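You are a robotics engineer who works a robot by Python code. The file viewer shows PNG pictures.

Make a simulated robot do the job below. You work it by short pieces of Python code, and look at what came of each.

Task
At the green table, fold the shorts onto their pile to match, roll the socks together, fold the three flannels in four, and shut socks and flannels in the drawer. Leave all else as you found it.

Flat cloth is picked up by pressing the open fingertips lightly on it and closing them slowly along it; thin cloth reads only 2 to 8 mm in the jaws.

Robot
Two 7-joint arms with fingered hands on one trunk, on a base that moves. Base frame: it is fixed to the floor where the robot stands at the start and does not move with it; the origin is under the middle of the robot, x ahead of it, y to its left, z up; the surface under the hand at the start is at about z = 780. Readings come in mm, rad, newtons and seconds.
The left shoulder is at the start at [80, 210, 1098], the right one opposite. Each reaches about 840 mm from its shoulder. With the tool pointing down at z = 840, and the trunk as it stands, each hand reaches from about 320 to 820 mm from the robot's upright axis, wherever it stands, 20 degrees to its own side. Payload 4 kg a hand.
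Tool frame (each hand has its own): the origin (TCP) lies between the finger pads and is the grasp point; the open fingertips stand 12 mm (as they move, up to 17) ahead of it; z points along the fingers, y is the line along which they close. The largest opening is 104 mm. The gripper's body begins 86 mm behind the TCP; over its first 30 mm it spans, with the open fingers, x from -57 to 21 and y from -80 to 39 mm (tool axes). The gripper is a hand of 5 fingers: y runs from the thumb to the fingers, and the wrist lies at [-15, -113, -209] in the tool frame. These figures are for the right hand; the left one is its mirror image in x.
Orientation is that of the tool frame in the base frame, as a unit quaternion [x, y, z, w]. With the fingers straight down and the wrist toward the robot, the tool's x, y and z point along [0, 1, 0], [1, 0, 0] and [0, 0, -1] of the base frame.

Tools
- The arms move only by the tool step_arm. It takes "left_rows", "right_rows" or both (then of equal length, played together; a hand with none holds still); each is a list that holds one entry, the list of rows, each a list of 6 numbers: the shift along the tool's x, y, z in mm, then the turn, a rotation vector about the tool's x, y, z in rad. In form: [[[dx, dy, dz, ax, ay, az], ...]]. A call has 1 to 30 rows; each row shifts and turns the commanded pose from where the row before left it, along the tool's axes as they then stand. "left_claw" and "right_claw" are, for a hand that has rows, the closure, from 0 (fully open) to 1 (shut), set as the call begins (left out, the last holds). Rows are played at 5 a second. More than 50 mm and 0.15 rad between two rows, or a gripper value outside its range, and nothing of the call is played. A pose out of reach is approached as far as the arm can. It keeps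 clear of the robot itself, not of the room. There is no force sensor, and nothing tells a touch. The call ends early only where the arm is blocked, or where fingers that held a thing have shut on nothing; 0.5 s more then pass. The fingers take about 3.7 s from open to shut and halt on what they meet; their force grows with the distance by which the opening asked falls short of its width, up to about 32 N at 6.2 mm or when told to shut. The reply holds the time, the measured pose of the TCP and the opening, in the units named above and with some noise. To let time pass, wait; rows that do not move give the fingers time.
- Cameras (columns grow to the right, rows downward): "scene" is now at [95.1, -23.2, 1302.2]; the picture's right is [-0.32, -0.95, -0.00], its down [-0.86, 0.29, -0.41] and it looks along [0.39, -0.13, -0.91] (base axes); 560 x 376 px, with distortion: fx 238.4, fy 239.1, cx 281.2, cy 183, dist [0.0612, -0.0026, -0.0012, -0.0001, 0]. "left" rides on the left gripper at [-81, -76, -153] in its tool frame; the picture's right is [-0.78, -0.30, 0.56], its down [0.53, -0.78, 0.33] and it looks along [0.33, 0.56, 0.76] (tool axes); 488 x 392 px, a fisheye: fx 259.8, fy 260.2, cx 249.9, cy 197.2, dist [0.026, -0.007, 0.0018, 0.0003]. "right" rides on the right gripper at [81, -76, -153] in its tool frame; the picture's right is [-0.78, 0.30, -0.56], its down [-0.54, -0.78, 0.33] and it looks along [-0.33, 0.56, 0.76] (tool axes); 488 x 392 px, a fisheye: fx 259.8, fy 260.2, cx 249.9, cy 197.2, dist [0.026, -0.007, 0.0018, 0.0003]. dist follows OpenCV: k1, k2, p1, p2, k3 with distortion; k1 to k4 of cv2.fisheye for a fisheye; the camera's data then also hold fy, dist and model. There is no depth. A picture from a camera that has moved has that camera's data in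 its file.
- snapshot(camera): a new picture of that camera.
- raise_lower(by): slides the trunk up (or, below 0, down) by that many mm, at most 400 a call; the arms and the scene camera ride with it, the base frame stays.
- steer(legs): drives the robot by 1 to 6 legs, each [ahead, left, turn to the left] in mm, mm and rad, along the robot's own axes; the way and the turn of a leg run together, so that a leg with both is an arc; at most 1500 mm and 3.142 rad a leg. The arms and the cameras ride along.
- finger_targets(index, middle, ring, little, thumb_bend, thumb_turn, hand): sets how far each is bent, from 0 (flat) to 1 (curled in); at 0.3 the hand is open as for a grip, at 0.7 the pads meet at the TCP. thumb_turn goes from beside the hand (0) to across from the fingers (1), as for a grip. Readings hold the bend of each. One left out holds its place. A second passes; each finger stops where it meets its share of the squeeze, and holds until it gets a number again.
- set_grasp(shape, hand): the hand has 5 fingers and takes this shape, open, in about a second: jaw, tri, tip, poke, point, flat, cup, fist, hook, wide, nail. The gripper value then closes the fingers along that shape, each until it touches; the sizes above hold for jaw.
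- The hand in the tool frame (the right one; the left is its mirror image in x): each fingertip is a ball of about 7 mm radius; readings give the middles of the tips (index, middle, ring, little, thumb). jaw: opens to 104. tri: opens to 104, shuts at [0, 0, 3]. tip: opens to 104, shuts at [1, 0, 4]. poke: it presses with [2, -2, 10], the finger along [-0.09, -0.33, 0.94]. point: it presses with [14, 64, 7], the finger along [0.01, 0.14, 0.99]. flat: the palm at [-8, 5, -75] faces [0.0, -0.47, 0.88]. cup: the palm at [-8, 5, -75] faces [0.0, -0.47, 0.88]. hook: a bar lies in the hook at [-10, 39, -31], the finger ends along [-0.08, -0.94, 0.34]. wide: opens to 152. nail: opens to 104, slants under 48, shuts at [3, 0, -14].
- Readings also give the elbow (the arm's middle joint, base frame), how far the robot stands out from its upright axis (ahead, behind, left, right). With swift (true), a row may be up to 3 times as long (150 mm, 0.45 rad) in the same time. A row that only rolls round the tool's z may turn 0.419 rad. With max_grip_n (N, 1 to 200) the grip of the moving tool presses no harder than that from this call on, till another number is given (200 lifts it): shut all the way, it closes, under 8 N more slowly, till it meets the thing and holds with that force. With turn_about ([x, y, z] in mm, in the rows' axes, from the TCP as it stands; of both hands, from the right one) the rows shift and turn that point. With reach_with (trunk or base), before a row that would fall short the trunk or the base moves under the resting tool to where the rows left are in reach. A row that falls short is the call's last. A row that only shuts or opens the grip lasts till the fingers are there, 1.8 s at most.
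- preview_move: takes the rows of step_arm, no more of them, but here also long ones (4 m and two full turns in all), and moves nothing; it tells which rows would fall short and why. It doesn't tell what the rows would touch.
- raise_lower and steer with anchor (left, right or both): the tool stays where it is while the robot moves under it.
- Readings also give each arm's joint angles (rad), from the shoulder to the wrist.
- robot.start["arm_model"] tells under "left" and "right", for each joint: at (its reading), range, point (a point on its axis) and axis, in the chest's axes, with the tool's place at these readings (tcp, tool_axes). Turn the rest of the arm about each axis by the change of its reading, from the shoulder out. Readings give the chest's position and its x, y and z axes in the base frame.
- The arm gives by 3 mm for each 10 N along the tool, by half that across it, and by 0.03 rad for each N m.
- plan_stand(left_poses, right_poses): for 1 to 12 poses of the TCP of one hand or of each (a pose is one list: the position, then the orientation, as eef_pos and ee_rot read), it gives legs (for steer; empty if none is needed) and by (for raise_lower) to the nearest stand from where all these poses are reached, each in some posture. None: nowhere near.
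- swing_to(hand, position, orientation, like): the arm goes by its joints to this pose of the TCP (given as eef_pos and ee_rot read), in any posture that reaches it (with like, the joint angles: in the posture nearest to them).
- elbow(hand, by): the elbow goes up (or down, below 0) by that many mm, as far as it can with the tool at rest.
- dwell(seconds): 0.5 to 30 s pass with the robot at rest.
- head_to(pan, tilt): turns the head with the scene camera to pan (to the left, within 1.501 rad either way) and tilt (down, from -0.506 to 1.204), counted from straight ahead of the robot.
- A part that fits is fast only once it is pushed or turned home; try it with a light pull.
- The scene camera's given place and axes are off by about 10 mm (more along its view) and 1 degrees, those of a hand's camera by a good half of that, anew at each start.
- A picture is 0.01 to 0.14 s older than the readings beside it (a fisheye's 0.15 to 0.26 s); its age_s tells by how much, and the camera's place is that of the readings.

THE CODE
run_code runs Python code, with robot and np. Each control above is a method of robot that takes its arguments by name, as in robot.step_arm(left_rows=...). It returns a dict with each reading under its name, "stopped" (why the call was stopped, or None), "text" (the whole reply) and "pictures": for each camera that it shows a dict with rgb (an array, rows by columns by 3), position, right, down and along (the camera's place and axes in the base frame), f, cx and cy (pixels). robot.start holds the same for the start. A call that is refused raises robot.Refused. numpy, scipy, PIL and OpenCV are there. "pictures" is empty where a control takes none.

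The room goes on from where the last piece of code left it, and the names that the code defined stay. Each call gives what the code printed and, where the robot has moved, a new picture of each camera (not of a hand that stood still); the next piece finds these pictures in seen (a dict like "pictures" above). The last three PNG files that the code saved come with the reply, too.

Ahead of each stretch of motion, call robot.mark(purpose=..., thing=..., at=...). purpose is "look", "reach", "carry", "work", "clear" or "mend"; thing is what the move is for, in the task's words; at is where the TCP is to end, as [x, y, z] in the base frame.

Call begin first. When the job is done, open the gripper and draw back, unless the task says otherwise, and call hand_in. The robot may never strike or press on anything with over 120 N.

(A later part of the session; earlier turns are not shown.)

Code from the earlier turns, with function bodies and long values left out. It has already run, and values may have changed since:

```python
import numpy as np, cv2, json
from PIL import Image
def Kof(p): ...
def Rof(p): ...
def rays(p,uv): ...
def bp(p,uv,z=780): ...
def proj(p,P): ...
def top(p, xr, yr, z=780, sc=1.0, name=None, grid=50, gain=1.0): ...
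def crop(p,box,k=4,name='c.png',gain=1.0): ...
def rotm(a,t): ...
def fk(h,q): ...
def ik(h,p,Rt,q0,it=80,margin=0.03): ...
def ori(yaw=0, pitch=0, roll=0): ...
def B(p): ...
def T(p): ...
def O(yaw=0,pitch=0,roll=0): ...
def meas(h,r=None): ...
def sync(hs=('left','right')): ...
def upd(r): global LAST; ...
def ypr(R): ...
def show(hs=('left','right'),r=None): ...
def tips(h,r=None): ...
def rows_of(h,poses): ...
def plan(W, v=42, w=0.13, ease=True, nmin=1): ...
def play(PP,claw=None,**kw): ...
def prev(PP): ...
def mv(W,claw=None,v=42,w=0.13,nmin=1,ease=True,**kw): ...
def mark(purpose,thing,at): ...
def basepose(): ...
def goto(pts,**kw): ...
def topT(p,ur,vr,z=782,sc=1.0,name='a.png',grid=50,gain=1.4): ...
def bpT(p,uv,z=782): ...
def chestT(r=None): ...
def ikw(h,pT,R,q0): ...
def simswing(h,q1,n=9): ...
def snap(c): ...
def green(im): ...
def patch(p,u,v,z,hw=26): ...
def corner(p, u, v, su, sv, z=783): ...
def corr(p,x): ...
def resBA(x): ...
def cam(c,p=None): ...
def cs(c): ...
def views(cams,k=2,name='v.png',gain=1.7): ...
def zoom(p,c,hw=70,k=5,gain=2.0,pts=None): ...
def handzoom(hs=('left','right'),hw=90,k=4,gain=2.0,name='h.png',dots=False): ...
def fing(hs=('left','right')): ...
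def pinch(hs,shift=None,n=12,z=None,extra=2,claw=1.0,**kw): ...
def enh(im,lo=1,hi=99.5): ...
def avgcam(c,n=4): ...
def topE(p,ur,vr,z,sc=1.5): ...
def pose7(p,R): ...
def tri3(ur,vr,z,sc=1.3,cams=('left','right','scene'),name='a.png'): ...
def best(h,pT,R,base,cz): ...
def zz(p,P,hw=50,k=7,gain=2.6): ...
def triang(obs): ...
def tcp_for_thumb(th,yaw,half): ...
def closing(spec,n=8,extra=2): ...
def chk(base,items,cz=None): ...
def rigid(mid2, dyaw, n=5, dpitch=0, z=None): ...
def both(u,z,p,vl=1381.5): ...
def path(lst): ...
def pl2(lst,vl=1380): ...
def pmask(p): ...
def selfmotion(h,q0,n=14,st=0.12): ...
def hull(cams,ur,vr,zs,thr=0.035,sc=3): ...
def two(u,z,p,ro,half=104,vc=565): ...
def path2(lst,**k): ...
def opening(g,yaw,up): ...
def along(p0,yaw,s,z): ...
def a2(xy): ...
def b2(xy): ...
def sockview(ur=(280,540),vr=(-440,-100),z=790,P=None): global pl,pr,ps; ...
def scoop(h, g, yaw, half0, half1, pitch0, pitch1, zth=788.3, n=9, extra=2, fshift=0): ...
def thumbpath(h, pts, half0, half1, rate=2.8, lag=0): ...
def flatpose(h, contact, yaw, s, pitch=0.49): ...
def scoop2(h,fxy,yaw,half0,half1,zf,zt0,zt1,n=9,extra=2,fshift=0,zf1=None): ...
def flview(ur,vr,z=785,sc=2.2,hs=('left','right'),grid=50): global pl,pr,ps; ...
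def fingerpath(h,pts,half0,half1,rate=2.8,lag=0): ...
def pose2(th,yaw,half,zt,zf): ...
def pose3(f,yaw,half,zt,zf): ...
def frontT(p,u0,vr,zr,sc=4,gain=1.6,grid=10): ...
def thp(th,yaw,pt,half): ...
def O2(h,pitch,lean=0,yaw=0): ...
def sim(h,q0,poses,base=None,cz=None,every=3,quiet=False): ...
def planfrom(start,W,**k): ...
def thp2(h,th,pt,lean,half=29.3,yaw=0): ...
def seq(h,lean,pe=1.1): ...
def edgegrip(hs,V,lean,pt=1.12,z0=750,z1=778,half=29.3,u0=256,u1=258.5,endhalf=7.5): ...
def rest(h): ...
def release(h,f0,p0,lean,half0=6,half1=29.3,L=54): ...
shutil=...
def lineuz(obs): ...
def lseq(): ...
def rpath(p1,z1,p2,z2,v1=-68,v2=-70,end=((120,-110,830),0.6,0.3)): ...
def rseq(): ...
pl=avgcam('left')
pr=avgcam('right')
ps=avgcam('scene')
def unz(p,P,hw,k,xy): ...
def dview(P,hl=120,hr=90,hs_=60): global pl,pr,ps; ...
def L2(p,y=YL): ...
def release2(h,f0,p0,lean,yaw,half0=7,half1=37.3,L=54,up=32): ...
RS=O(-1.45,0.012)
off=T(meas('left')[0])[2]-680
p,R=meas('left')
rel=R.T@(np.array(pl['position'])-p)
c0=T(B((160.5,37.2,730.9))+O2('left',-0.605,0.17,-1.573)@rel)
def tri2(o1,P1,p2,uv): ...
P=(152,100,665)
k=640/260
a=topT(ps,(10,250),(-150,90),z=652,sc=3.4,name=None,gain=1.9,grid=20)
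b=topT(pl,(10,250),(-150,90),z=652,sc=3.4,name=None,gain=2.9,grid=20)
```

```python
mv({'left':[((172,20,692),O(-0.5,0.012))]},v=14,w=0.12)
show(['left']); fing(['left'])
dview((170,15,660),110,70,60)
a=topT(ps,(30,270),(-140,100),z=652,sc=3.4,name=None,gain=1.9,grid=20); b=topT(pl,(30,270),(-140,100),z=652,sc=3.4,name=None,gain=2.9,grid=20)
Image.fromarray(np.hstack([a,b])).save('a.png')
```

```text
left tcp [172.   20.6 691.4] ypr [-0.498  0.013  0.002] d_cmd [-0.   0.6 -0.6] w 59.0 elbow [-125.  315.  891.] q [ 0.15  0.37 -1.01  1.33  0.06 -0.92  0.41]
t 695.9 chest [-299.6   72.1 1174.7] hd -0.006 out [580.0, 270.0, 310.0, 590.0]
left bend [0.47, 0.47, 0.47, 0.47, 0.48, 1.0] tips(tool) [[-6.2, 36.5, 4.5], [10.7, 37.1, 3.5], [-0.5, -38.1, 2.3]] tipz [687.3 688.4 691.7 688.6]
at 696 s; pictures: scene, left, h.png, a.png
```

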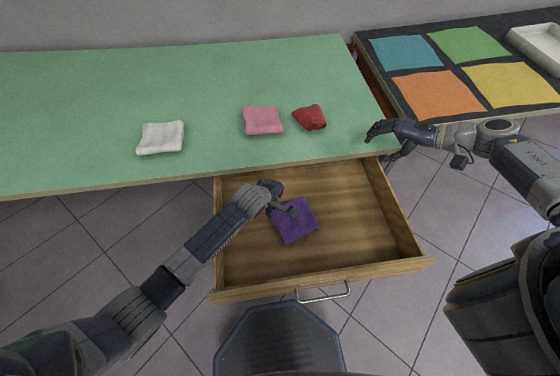

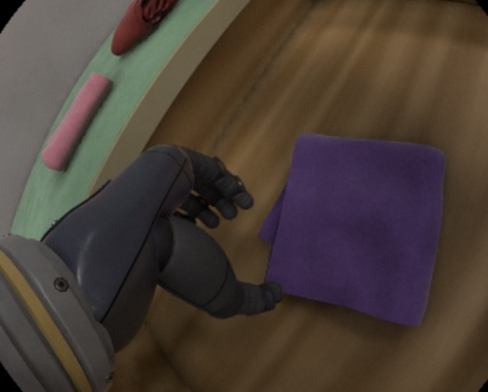

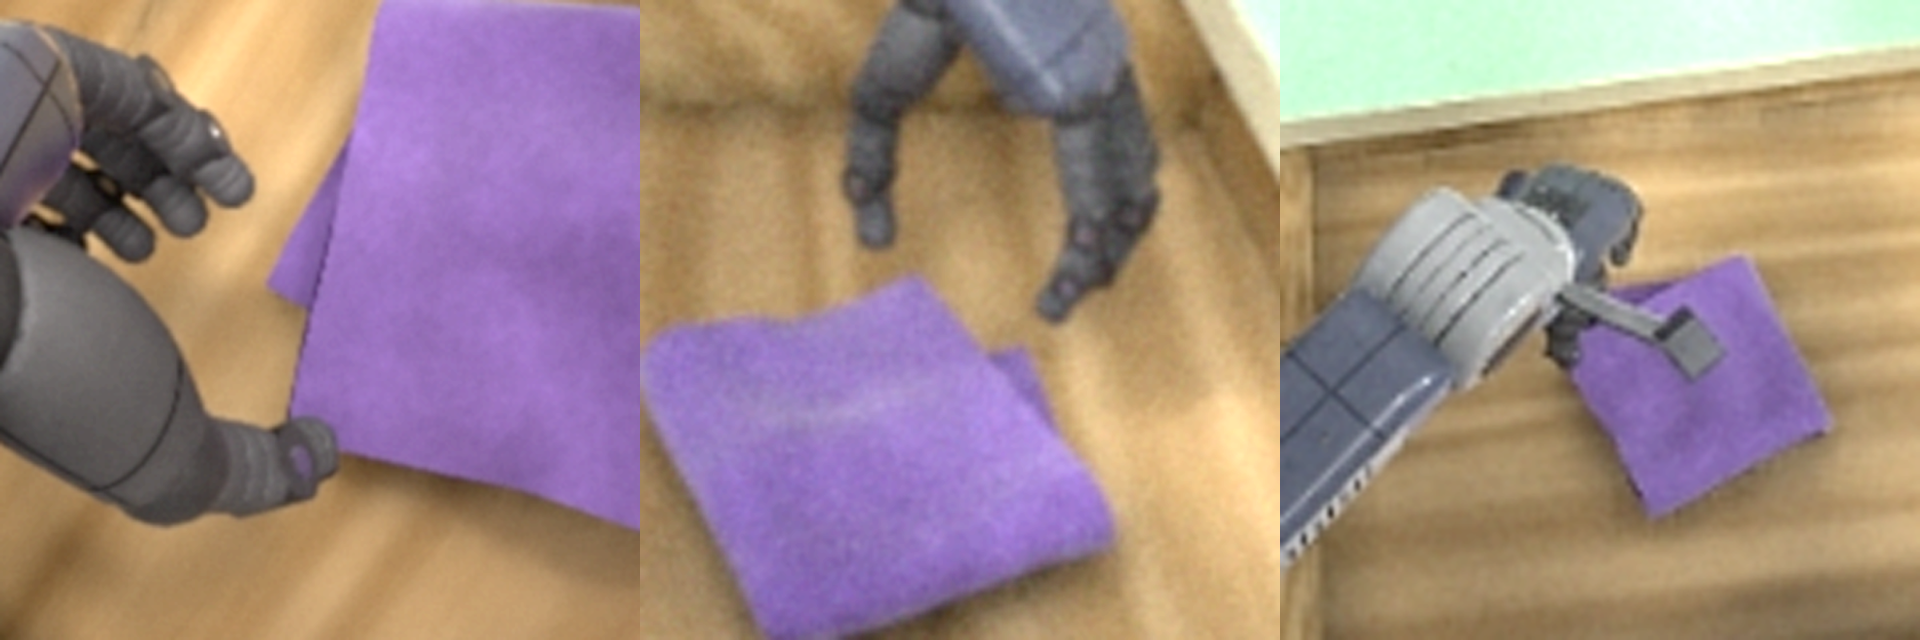

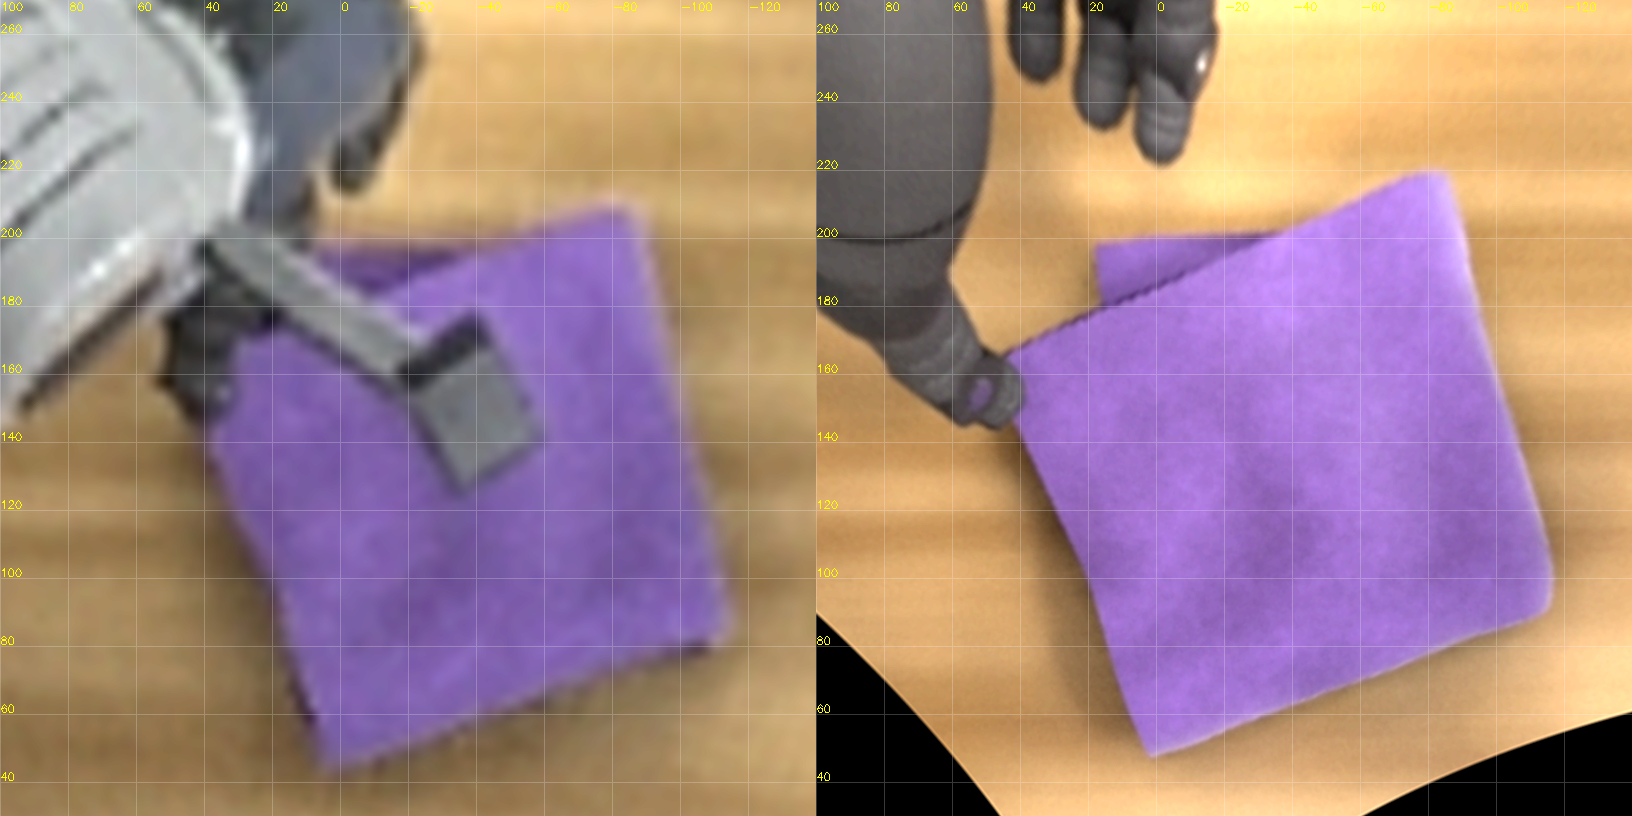

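```python
from scipy.optimize import least_squares
def two(h,Bt,At,half,lean):
    sx=-6.2 if h=='left' else 6.2
    tt=np.array([0,-half,2.6]); ti=np.array([sx,half-0.5,4.1])
    def f(x):
        R=O2(h,x[4],lean,x[3]); return np.r_[T(B(x[:3])+R@tt)-Bt,(T(B(x[:3])+R@ti)-At)*[0.3,0.3,1]]
    x=least_squares(f,[*(np.array(Bt)+At)/2,-0.2,0]).x; return (x[:3],O2(h,x[4],lean,x[3])),np.round(x,3),np.round(f(x),1)
(pp,RB),x,res=two('left',np.array([135,28,654.8]),np.array([193,11,655.0]),30,-0.33); print(x,res)
PP=plan({'left':[(pp+[0,0,17],RB)]},v=10,w=0.08,nmin=4)
if prev(PP):
    play(PP,{'left':1-46/104}); show(['left']); print(np.round(tips('left'),1))
    dview((168,18,660),100,50,50)
```

```text
[ 1.64114e+02  2.13830e+01  6.59081e+02 -1.95000e-01  6.10000e-02] [ 0.  -0.   0.  -0.2  0.  -0. ]
every row is in reach
left tcp [164.   21.1 675.6] ypr [-0.196  0.06   0.33 ] d_cmd [-0.1 -0.3 -0.5] w 45.0 elbow [-93. 268. 903.] q [-0.25  0.48 -1.    1.12 -0.38 -1.27  1.02]
t 697.8 chest [-299.6   71.7 1174.7] hd -0.006 out [580.0, 270.0, 290.0, 590.0]
[[192.8  10.4 670.8]
 [196.   27.3 676.9]
 [199.4  40.8 687.2]
 [202.2  50.3 702.3]
 [134.1  28.3 670.4]]
at 698 s; pictures: scene, left, h.png
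```

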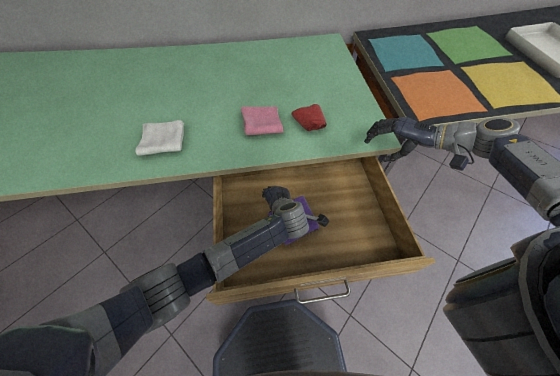

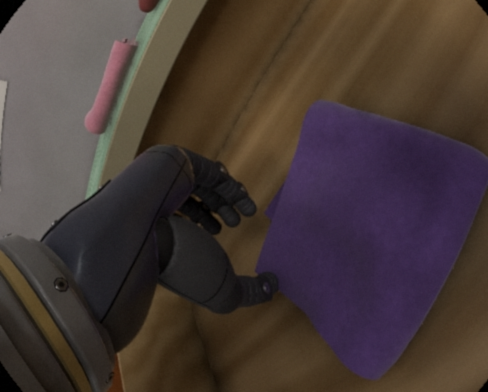

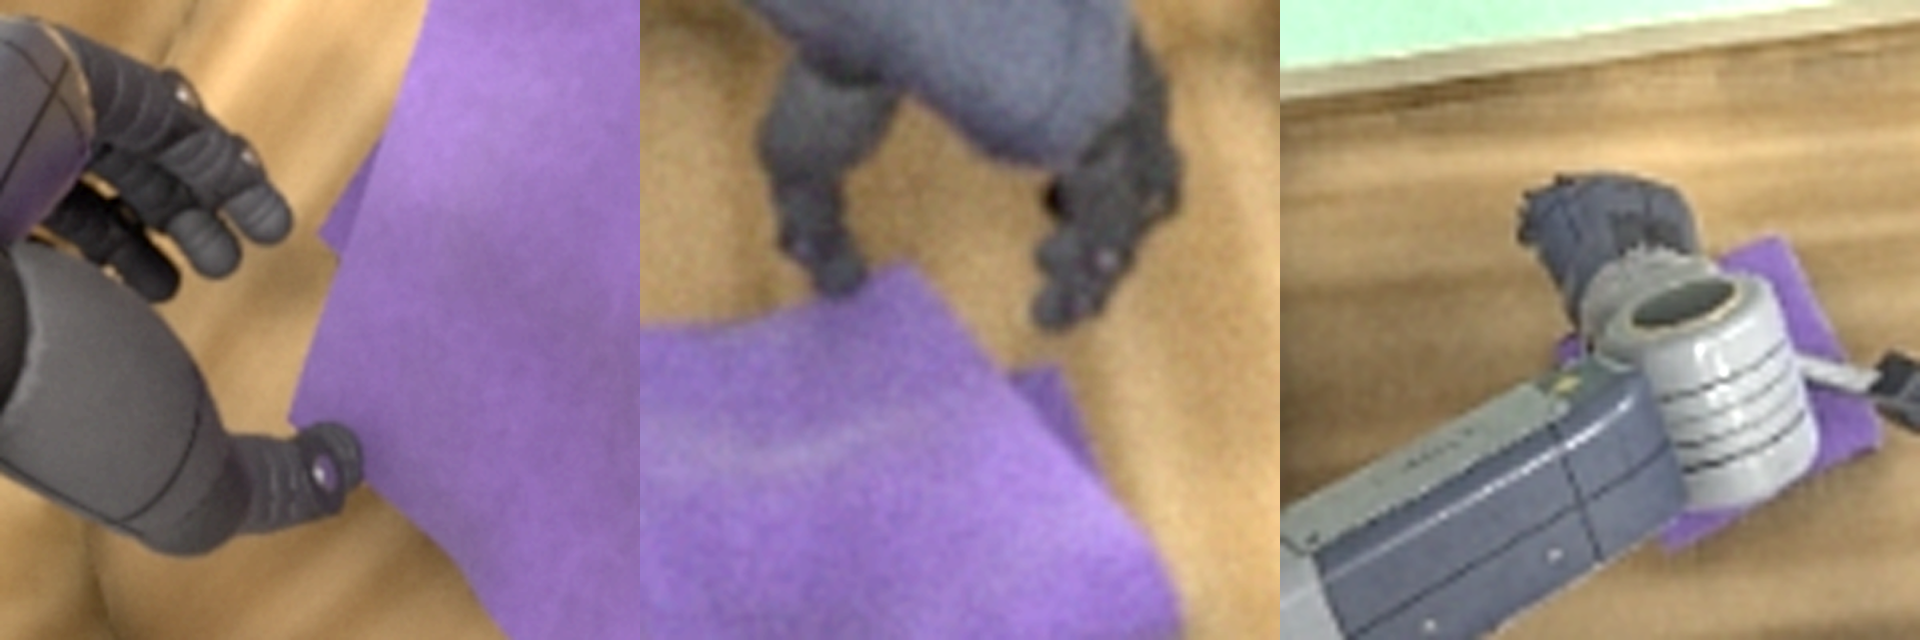

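```python
P=(168,18,660)
print('Cl',triang([(pl,unz(pl,P,100,3.2,(320,236))),(pr,unz(pr,P,50,6.4,(1057-640,366)))]), bpT(pl,[unz(pl,P,100,3.2,(320,236))],648.5))
print('Ct',triang([(pl,unz(pl,P,100,3.2,(289,419))),(pr,unz(pr,P,50,6.4,(908-640,264)))]), bpT(pl,[unz(pl,P,100,3.2,(289,419))],660))
print('edge',bpT(pl,[unz(pl,P,100,3.2,(370,484)),unz(pl,P,100,3.2,(440,540))],657))
```

```text
Cl (array([197.3,  15. , 646.8]), [0.2, 0.1]) [[195.81386453  13.99431755 648.5       ]]
Ct (array([154.3,  38.7, 663.5]), [0.6, 0.2]) [[156.6155684   41.60956554 660.        ]]
edge [[129.63797922  30.5440398  657.        ]
 [108.53523529  20.75382197 657.        ]]
at 698 s; pictures: none, as the robot has not moved
```

```python
(pp,RB),x,res=two('left',np.array([132,23,655.0]),np.array([190.5,7.5,655.0]),29.8,-0.33); print(x,res)
mv({'left':[(pp+[0,0,9],RB),(pp,RB)]},v=5)
show(['left']); print(np.round(tips('left')[[0,1,4]],1))
dview((168,18,660),100,50,50); shutil.copy('h.png','b.png')
(p2,R2),x,res=two('left',np.array([147,19,655.0]),np.array([176,12,655.0]),14.5,-0.33); print(x,res)
mv({'left':[(p2,R2)]},{'left':1-15/104},nmin=6,ease=False)
show(['left']); print(np.round(tips('left')[[0,1,4]],1))
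dview((160,0,660),110,60,50)
```

```text
[ 1.61133e+02  1.71850e+01  6.59181e+02 -1.68000e-01  5.80000e-02] [ 0.1 -0.  -0.  -0.3  0.1  0. ]
left tcp [160.7  17.4 660. ] ypr [-0.169  0.054  0.332] d_cmd [-0.4  0.2  0.8] w 45.2 elbow [-90. 258. 905.] q [-0.3   0.49 -0.98  1.04 -0.38 -1.26  1.08]
t 699.4 chest [-300.1   71.8 1174.8] hd -0.006 out [580.0, 270.0, 290.0, 590.0]
[[189.8   7.6 655. ]
 [192.5  24.5 661.1]
 [130.3  25.  655.9]]
[ 1.61091e+02  1.74190e+01  6.59174e+02 -5.20000e-02  1.20000e-01] [ 0.1 -0.   0.  -0.2  0.  -0. ]
left tcp [161.1  17.5 659.1] ypr [-0.056  0.122  0.333] d_cmd [ 0.   0.1 -0.1] w 9.9 elbow [-88. 246. 908.] q [-0.38  0.51 -0.97  0.97 -0.43 -1.32  1.25]
t 701.0 chest [-299.8   71.7 1174.7] hd -0.006 out [580.0, 270.0, 290.0, 590.0]
[[172.5  12.3 654.8]
 [172.2  28.4 659.6]
 [150.6  18.8 655.9]]
at 701 s; pictures: scene, left, b.png, h.png
```

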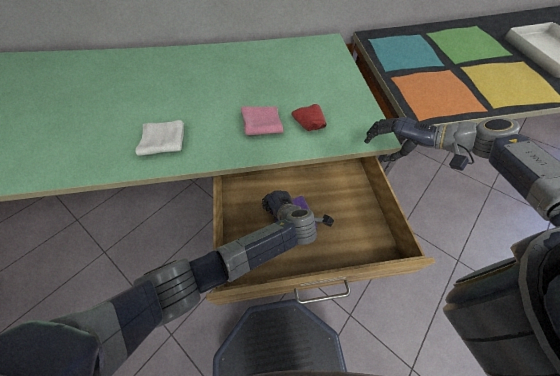

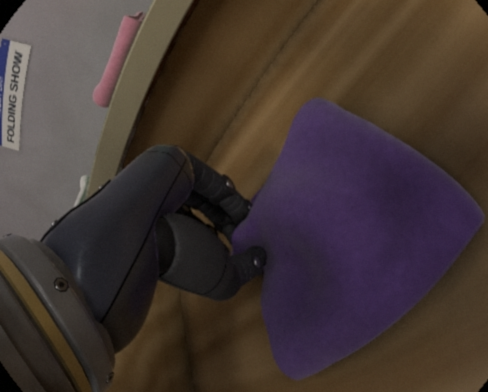

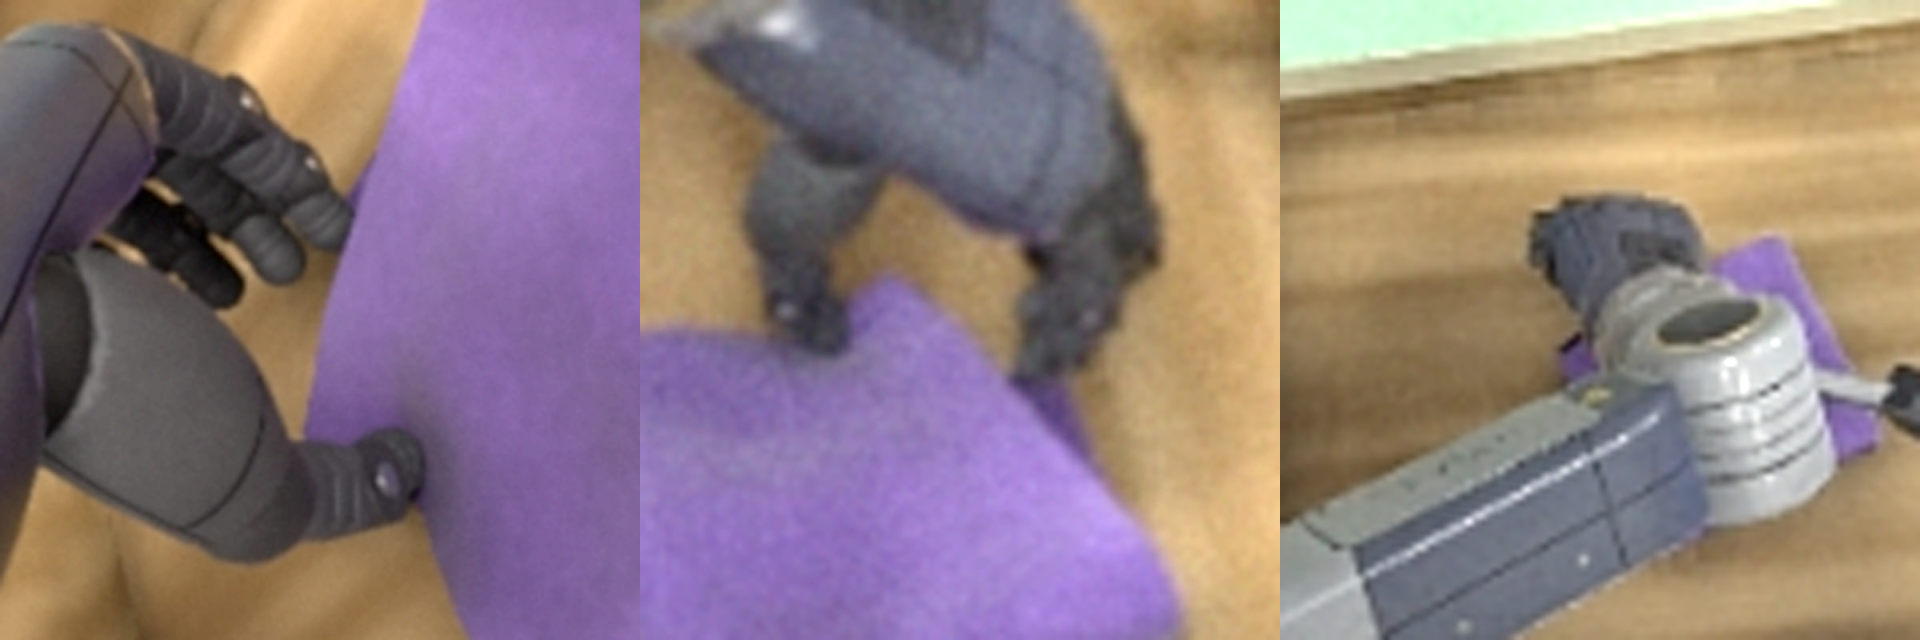

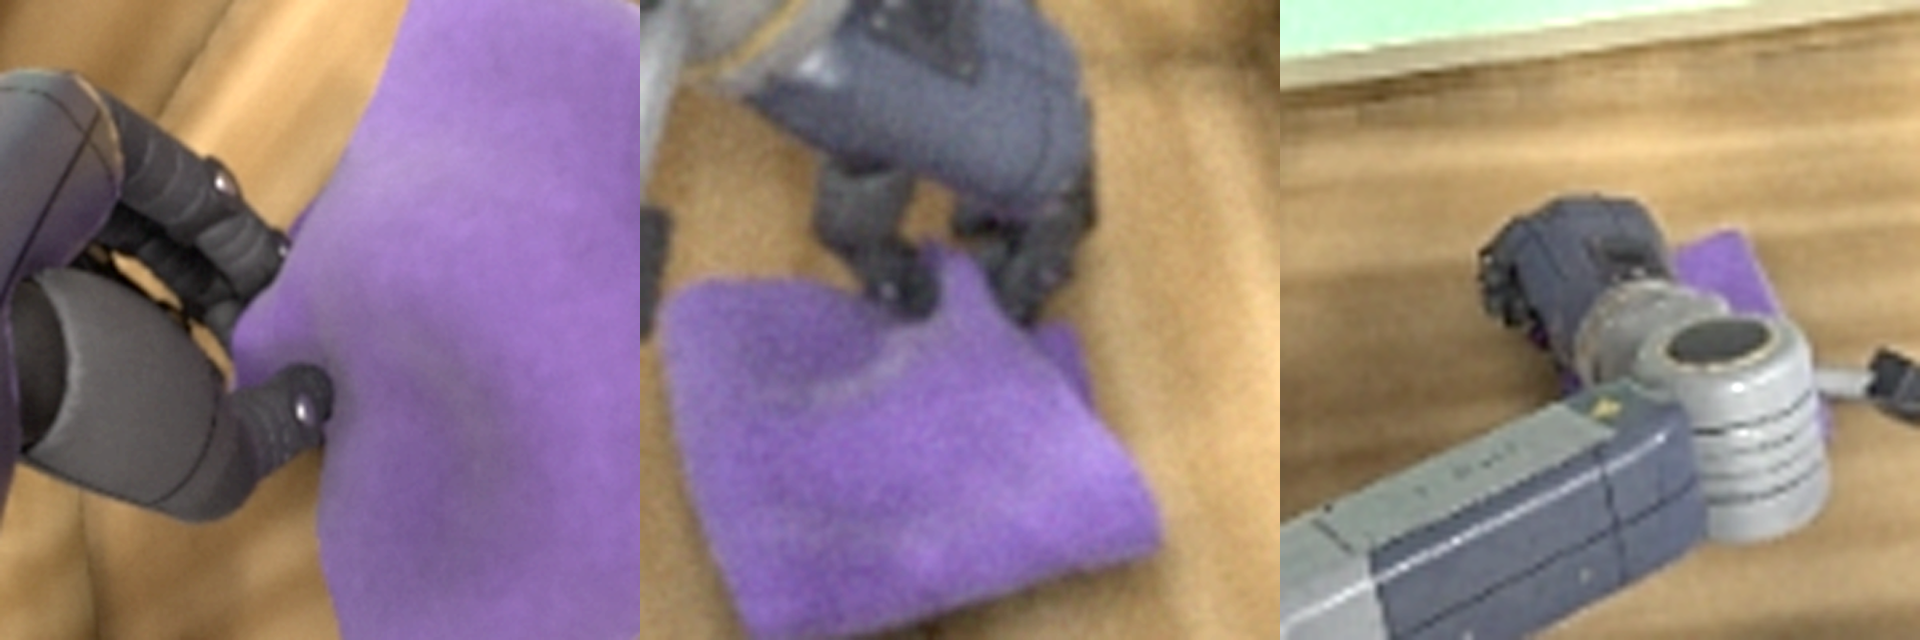

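```python
(pp,RB),x,res=two('left',np.array([150,18,672.0]),np.array([208,2,672.0]),29.8,-0.33)
mv({'left':[(p2+[1,0,9],R2),(pp,RB)]},{'left':1-46/104},v=6,nmin=7,ease=False)
show(['left']); print(np.round(tips('left')[[0,1,4]],1))
P=(180,10,660); dview(P,100,50,50)
b=topT(pl,(30,270),(-140,100),z=654,sc=3.4,name='a.png',gain=2.9,grid=20)
```

```text
left tcp [178.5  12.3 675.4] ypr [-0.177  0.056  0.333] d_cmd [-0.5  0.4 -0.8] w 45.2 elbow [-76. 256. 913.] q [-0.3   0.55 -0.99  1.03 -0.33 -1.26  1.05]
t 702.7 chest [-299.4   71.7 1174.9] hd -0.006 out [580.0, 270.0, 290.0, 590.0]
[[208.2   2.2 671.4]
 [210.2  19.3 677.4]
 [148.7  18.2 671.1]]
at 703 s; pictures: scene, left, h.png, a.png
```

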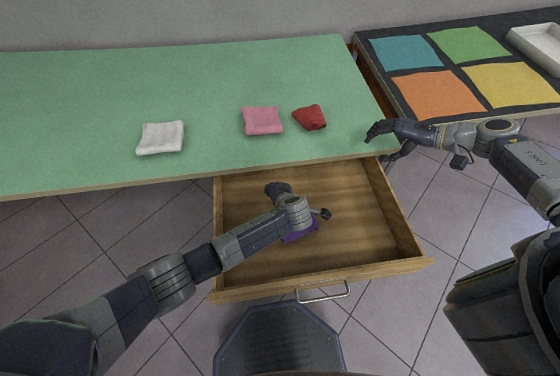

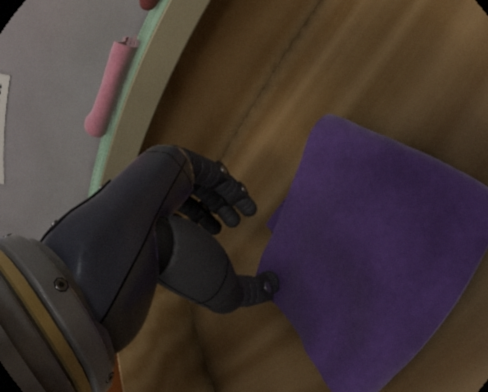

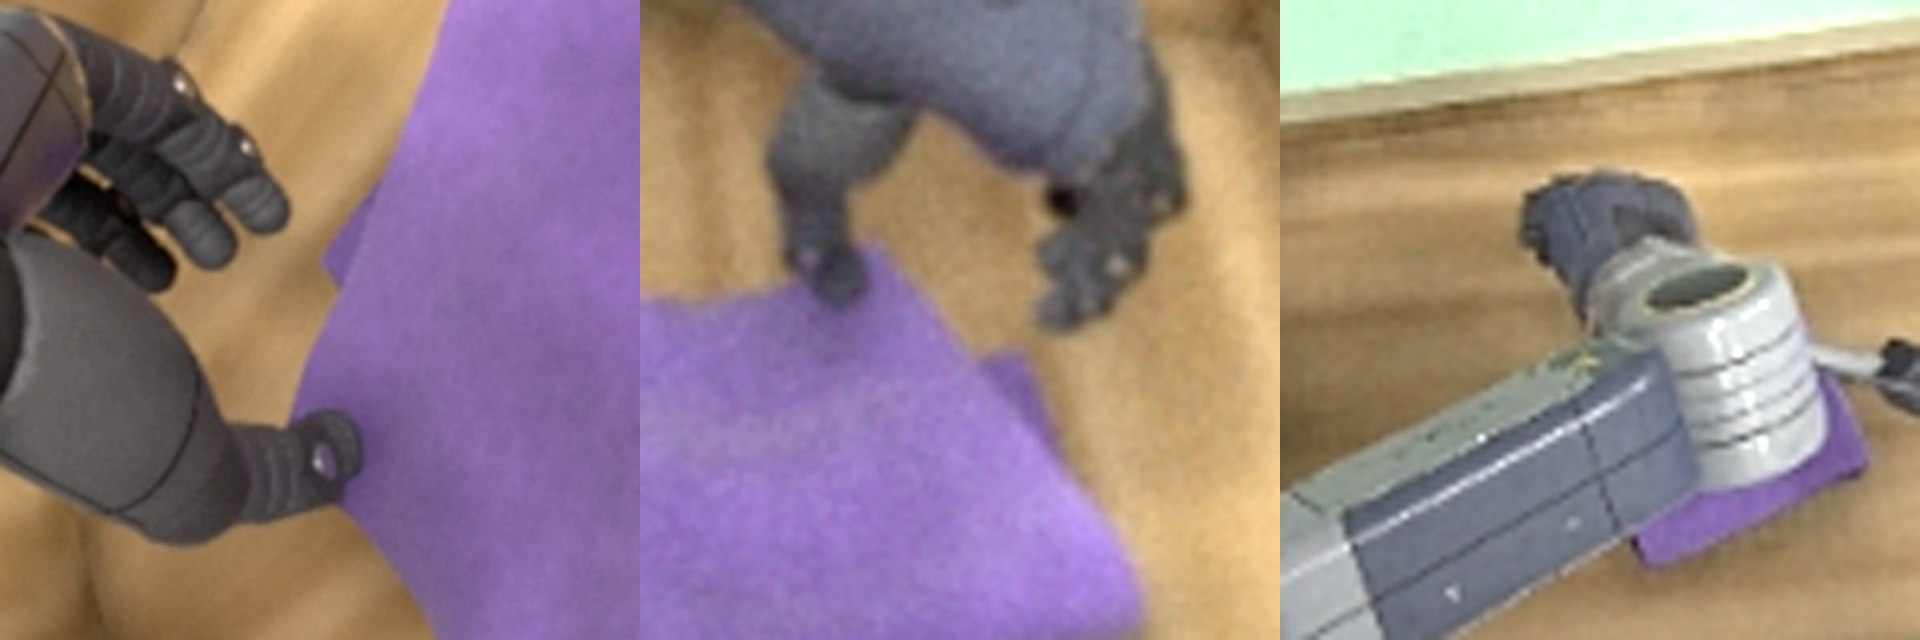

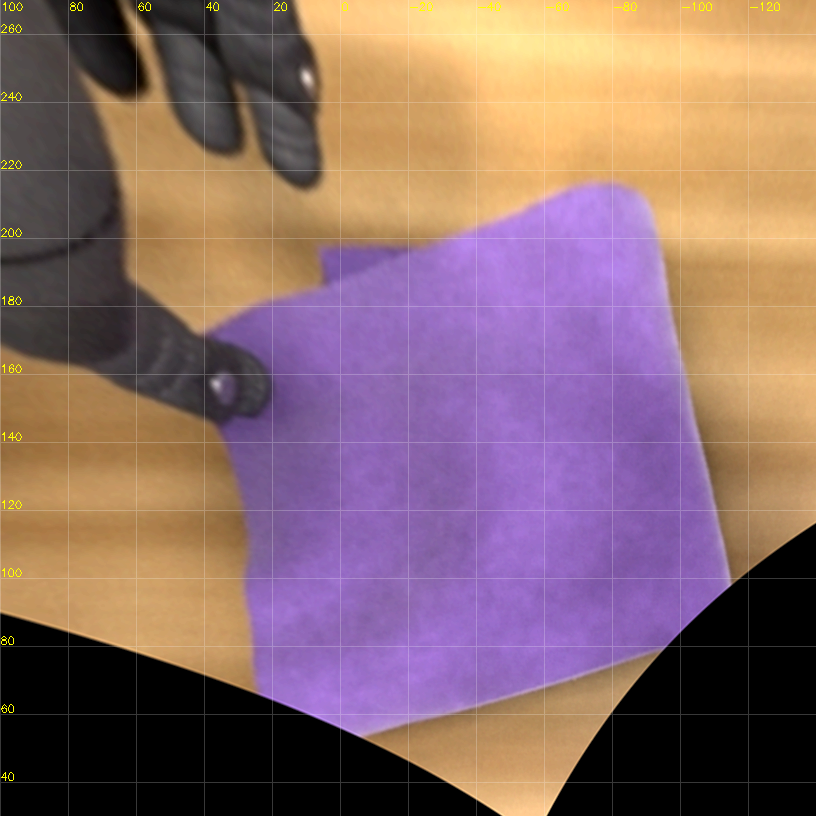

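```python
print('Cl',triang([(pl,unz(pl,P,100,3.2,(324,259))),(pr,unz(pr,P,50,6.4,(1023-640,352)))]), bpT(pl,[unz(pl,P,100,3.2,(324,259))],647))
print('Ct',bpT(pr,[unz(pr,P,50,6.4,(872-640,241))],662),bpT(pr,[unz(pr,P,50,6.4,(872-640,241))],666))
print('edge',bpT(pl,[unz(pl,P,100,3.2,(345,510)),unz(pl,P,100,3.2,(400,575))],658), 'far edge',bpT(pl,[unz(pl,P,100,3.2,(340,292)),unz(pl,P,100,3.2,(300,380))],662))
pl=avgcam('left',8); pr=avgcam('right',8)
Image.fromarray(np.hstack([zz(pl,(195,5,650),35,12,2.8),zz(pr,(195,5,650),21,20,3.0)])).save('h.png')
```

```text
Cl (array([197.7,   6.1, 652.4]), [0.2, 0.0]) [[202.44784684  10.02862015 647.        ]]
Ct [[157.8541388   43.02259986 662.        ]] [[156.72044733  37.98149554 666.        ]]
edge [[140.61852205  31.01139982 658.        ]
 [120.07903591  24.69539673 658.        ]] far edge [[ 1.78936781e+02 -6.36575021e-01  6.62000000e+02]
 [ 1.71617817e+02  2.23111763e+01  6.62000000e+02]]
at 703 s; pictures: h.png
```

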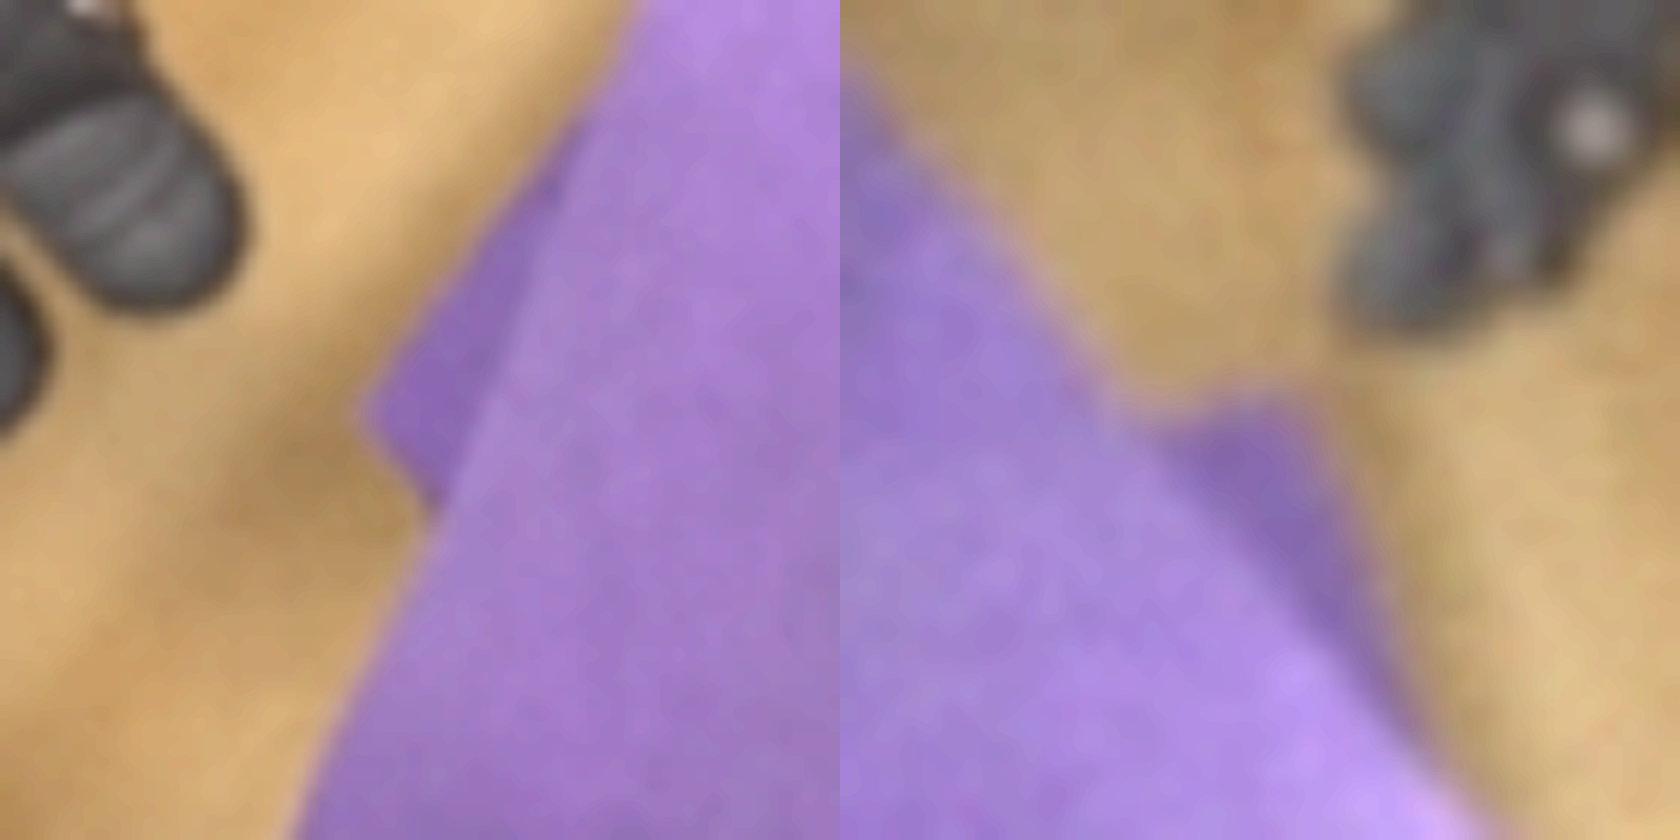

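```python
(pp,RB),x,res=two('left',np.array([138,22,654.6]),np.array([192.5,-1,652.0]),29.8,-0.33); print(x,res)
mv({'left':[(pp+[0,0,14],RB),(pp,RB)]},v=6)
show(['left']); print(np.round(tips('left')[[0,1,4]],1))
dview((168,12,660),100,50,50); shutil.copy('h.png','b.png')
(p2,R2),x,res=two('left',np.array([153,16.5,654.6]),np.array([177.5,4.5,652.0]),13.5,-0.33); print(x,res)
mv({'left':[(p2,R2)]},{'left':1-14/104},nmin=7,ease=False)
show(['left']); print(np.round(tips('left')[[0,1,4]],1))
dview((160,0,660),110,60,50)
```

```text
[ 1.66083e+02  1.21640e+01  6.57477e+02 -3.09000e-01  1.40000e-02] [-0.   0.   0.   0.1 -0.  -0. ]
left tcp [165.3  11.4 658.7] ypr [-0.308  0.011  0.331] d_cmd [-0.8 -0.8  1.2] w 45.5 elbow [-87. 267. 906.] q [-0.24  0.5  -1.02  1.06 -0.31 -1.17  0.93]
t 704.6 chest [-300.1   71.7 1175. ] hd -0.006 out [580.0, 270.0, 290.0, 590.0]
[[193.2  -2.4 653.3]
 [197.7  14.2 659.3]
 [137.   23.1 655.5]]
[ 1.65777e+02  1.22840e+01  6.57480e+02 -2.56000e-01  3.10000e-02] [ 0. -0. -0. -0.  0.  0.]
left tcp [166.3  12.  658.2] ypr [-0.254  0.032  0.337] d_cmd [ 0.5 -0.2  0.7] w 7.0 elbow [-85. 262. 908.] q [-0.28  0.51 -1.    1.03 -0.34 -1.2   1.  ]
t 706.4 chest [-299.9   71.7 1175. ] hd -0.006 out [580.0, 270.0, 290.0, 590.0]
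[[174.    6.  651.4]
 [178.3  20.7 658.4]
 [156.6  17.9 656.6]]
at 706 s; pictures: scene, left, b.png, h.png
```

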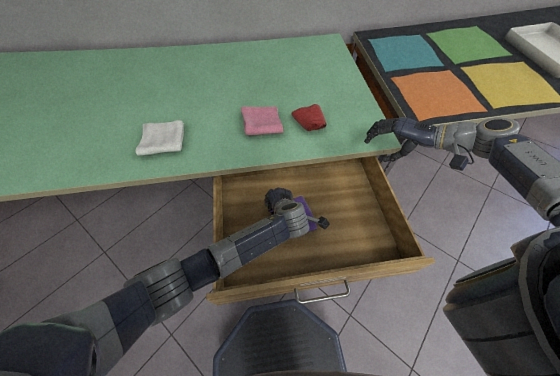

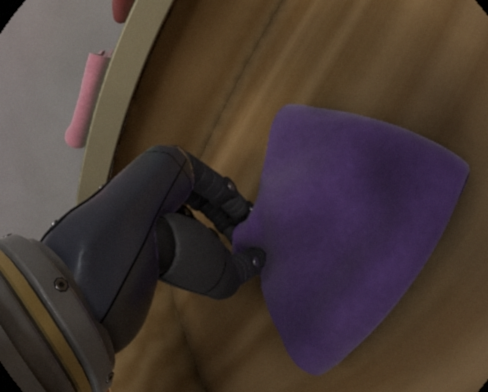

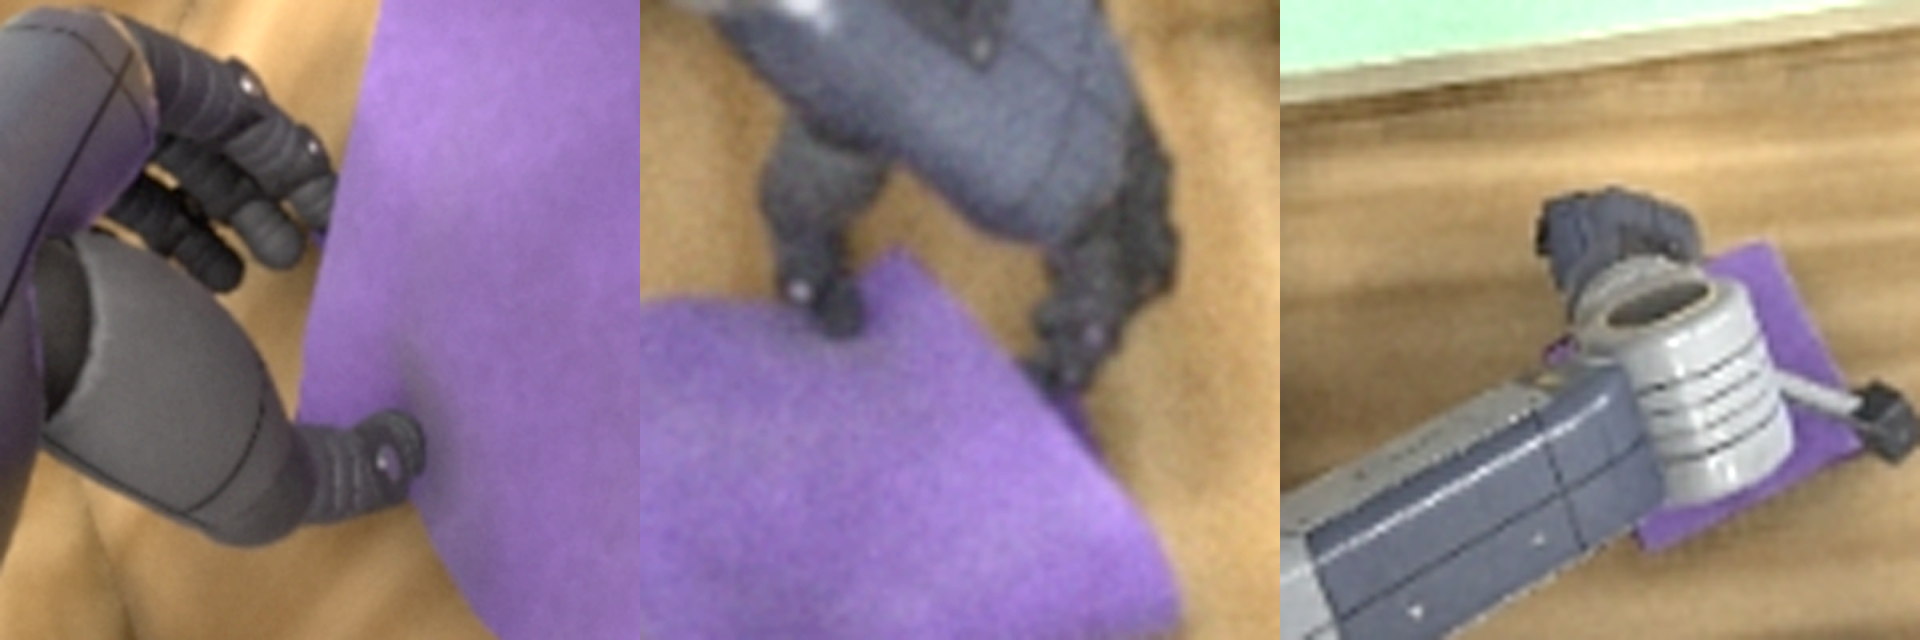

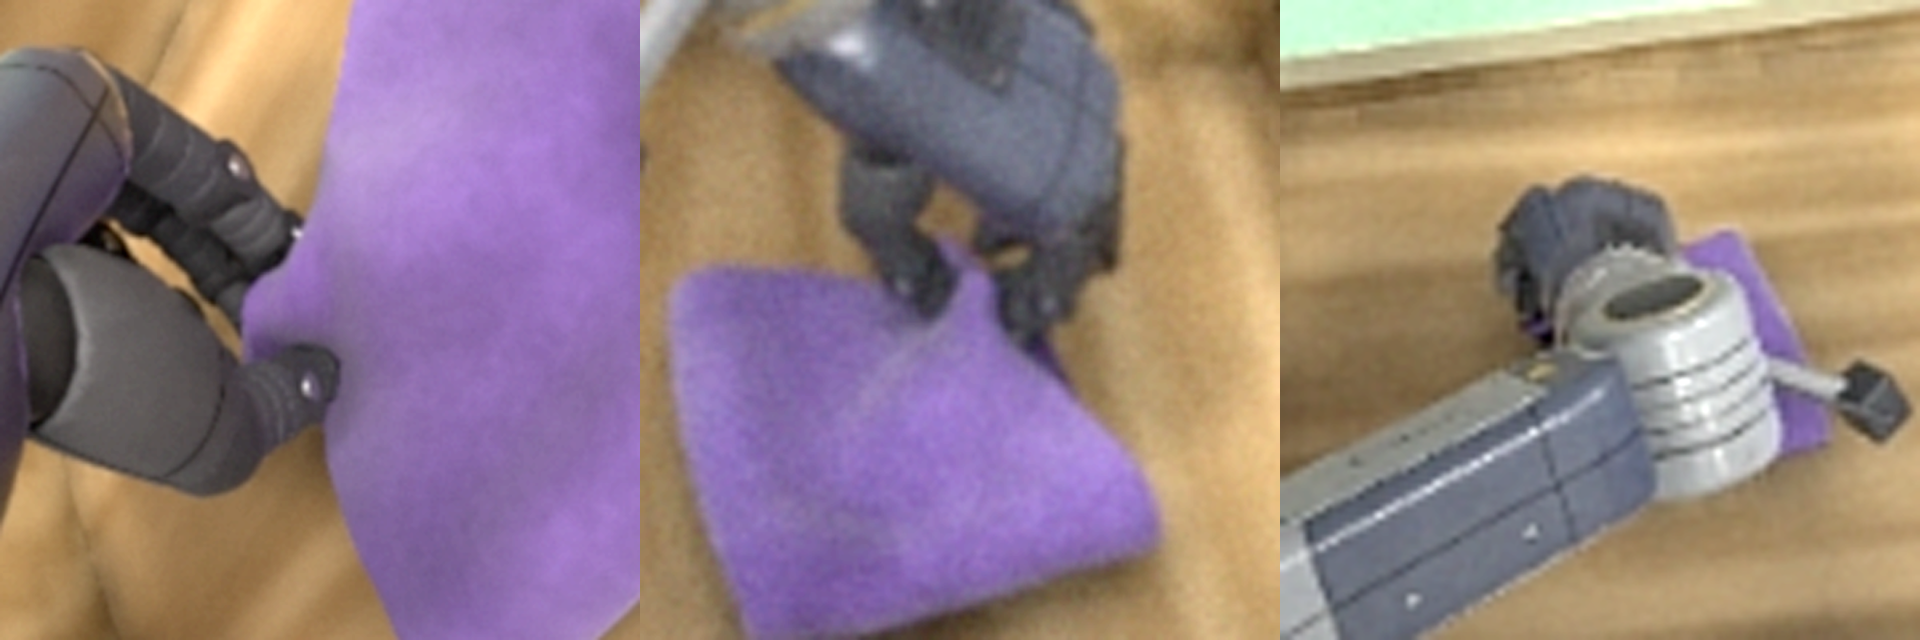

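```python
th=np.array([156.6,17.9,655.0]); PP=[]
for i,(pt,dz) in enumerate([(0.17,0),(0.31,0),(0.42,0),(0.45,0),(0.45,2),(0.42,8),(0.36,18),(0.28,30),(0.2,40),(0.15,46)]):
    hf=min(37.3,10.5+2.8*i); R=O2('left',pt,-0.33+0.03*max(0,i-4),-0.256)
    PP.append((B(th+[0,0,dz])-R@np.array([0,-hf,2.6]),R))
play({'left':PP},{'left':1-60/104}); show(['left'])
P=(150,-20,660); dview(P,130,60,50)
b=topT(pl,(30,270),(-140,100),z=654,sc=3.4,name=None,gain=2.9,grid=20); a=topT(pr,(30,270),(-140,100),z=654,sc=3.4,name=None,gain=3,grid=20)
Image.fromarray(np.hstack([b,a])).save('a.png')
```

```text
left tcp [190.1   8.2 708.4] ypr [-0.26   0.147  0.184] d_cmd [-0.2 -0.4 -0.5] w 61.1 elbow [-98. 289. 901.] q [-0.09  0.45 -1.03  1.25 -0.36 -1.12  0.95]
t 708.8 chest [-299.5   71.9 1174.7] hd -0.006 out [580.0, 270.0, 280.0, 590.0]
at 709 s; pictures: scene, left, h.png, a.png
```

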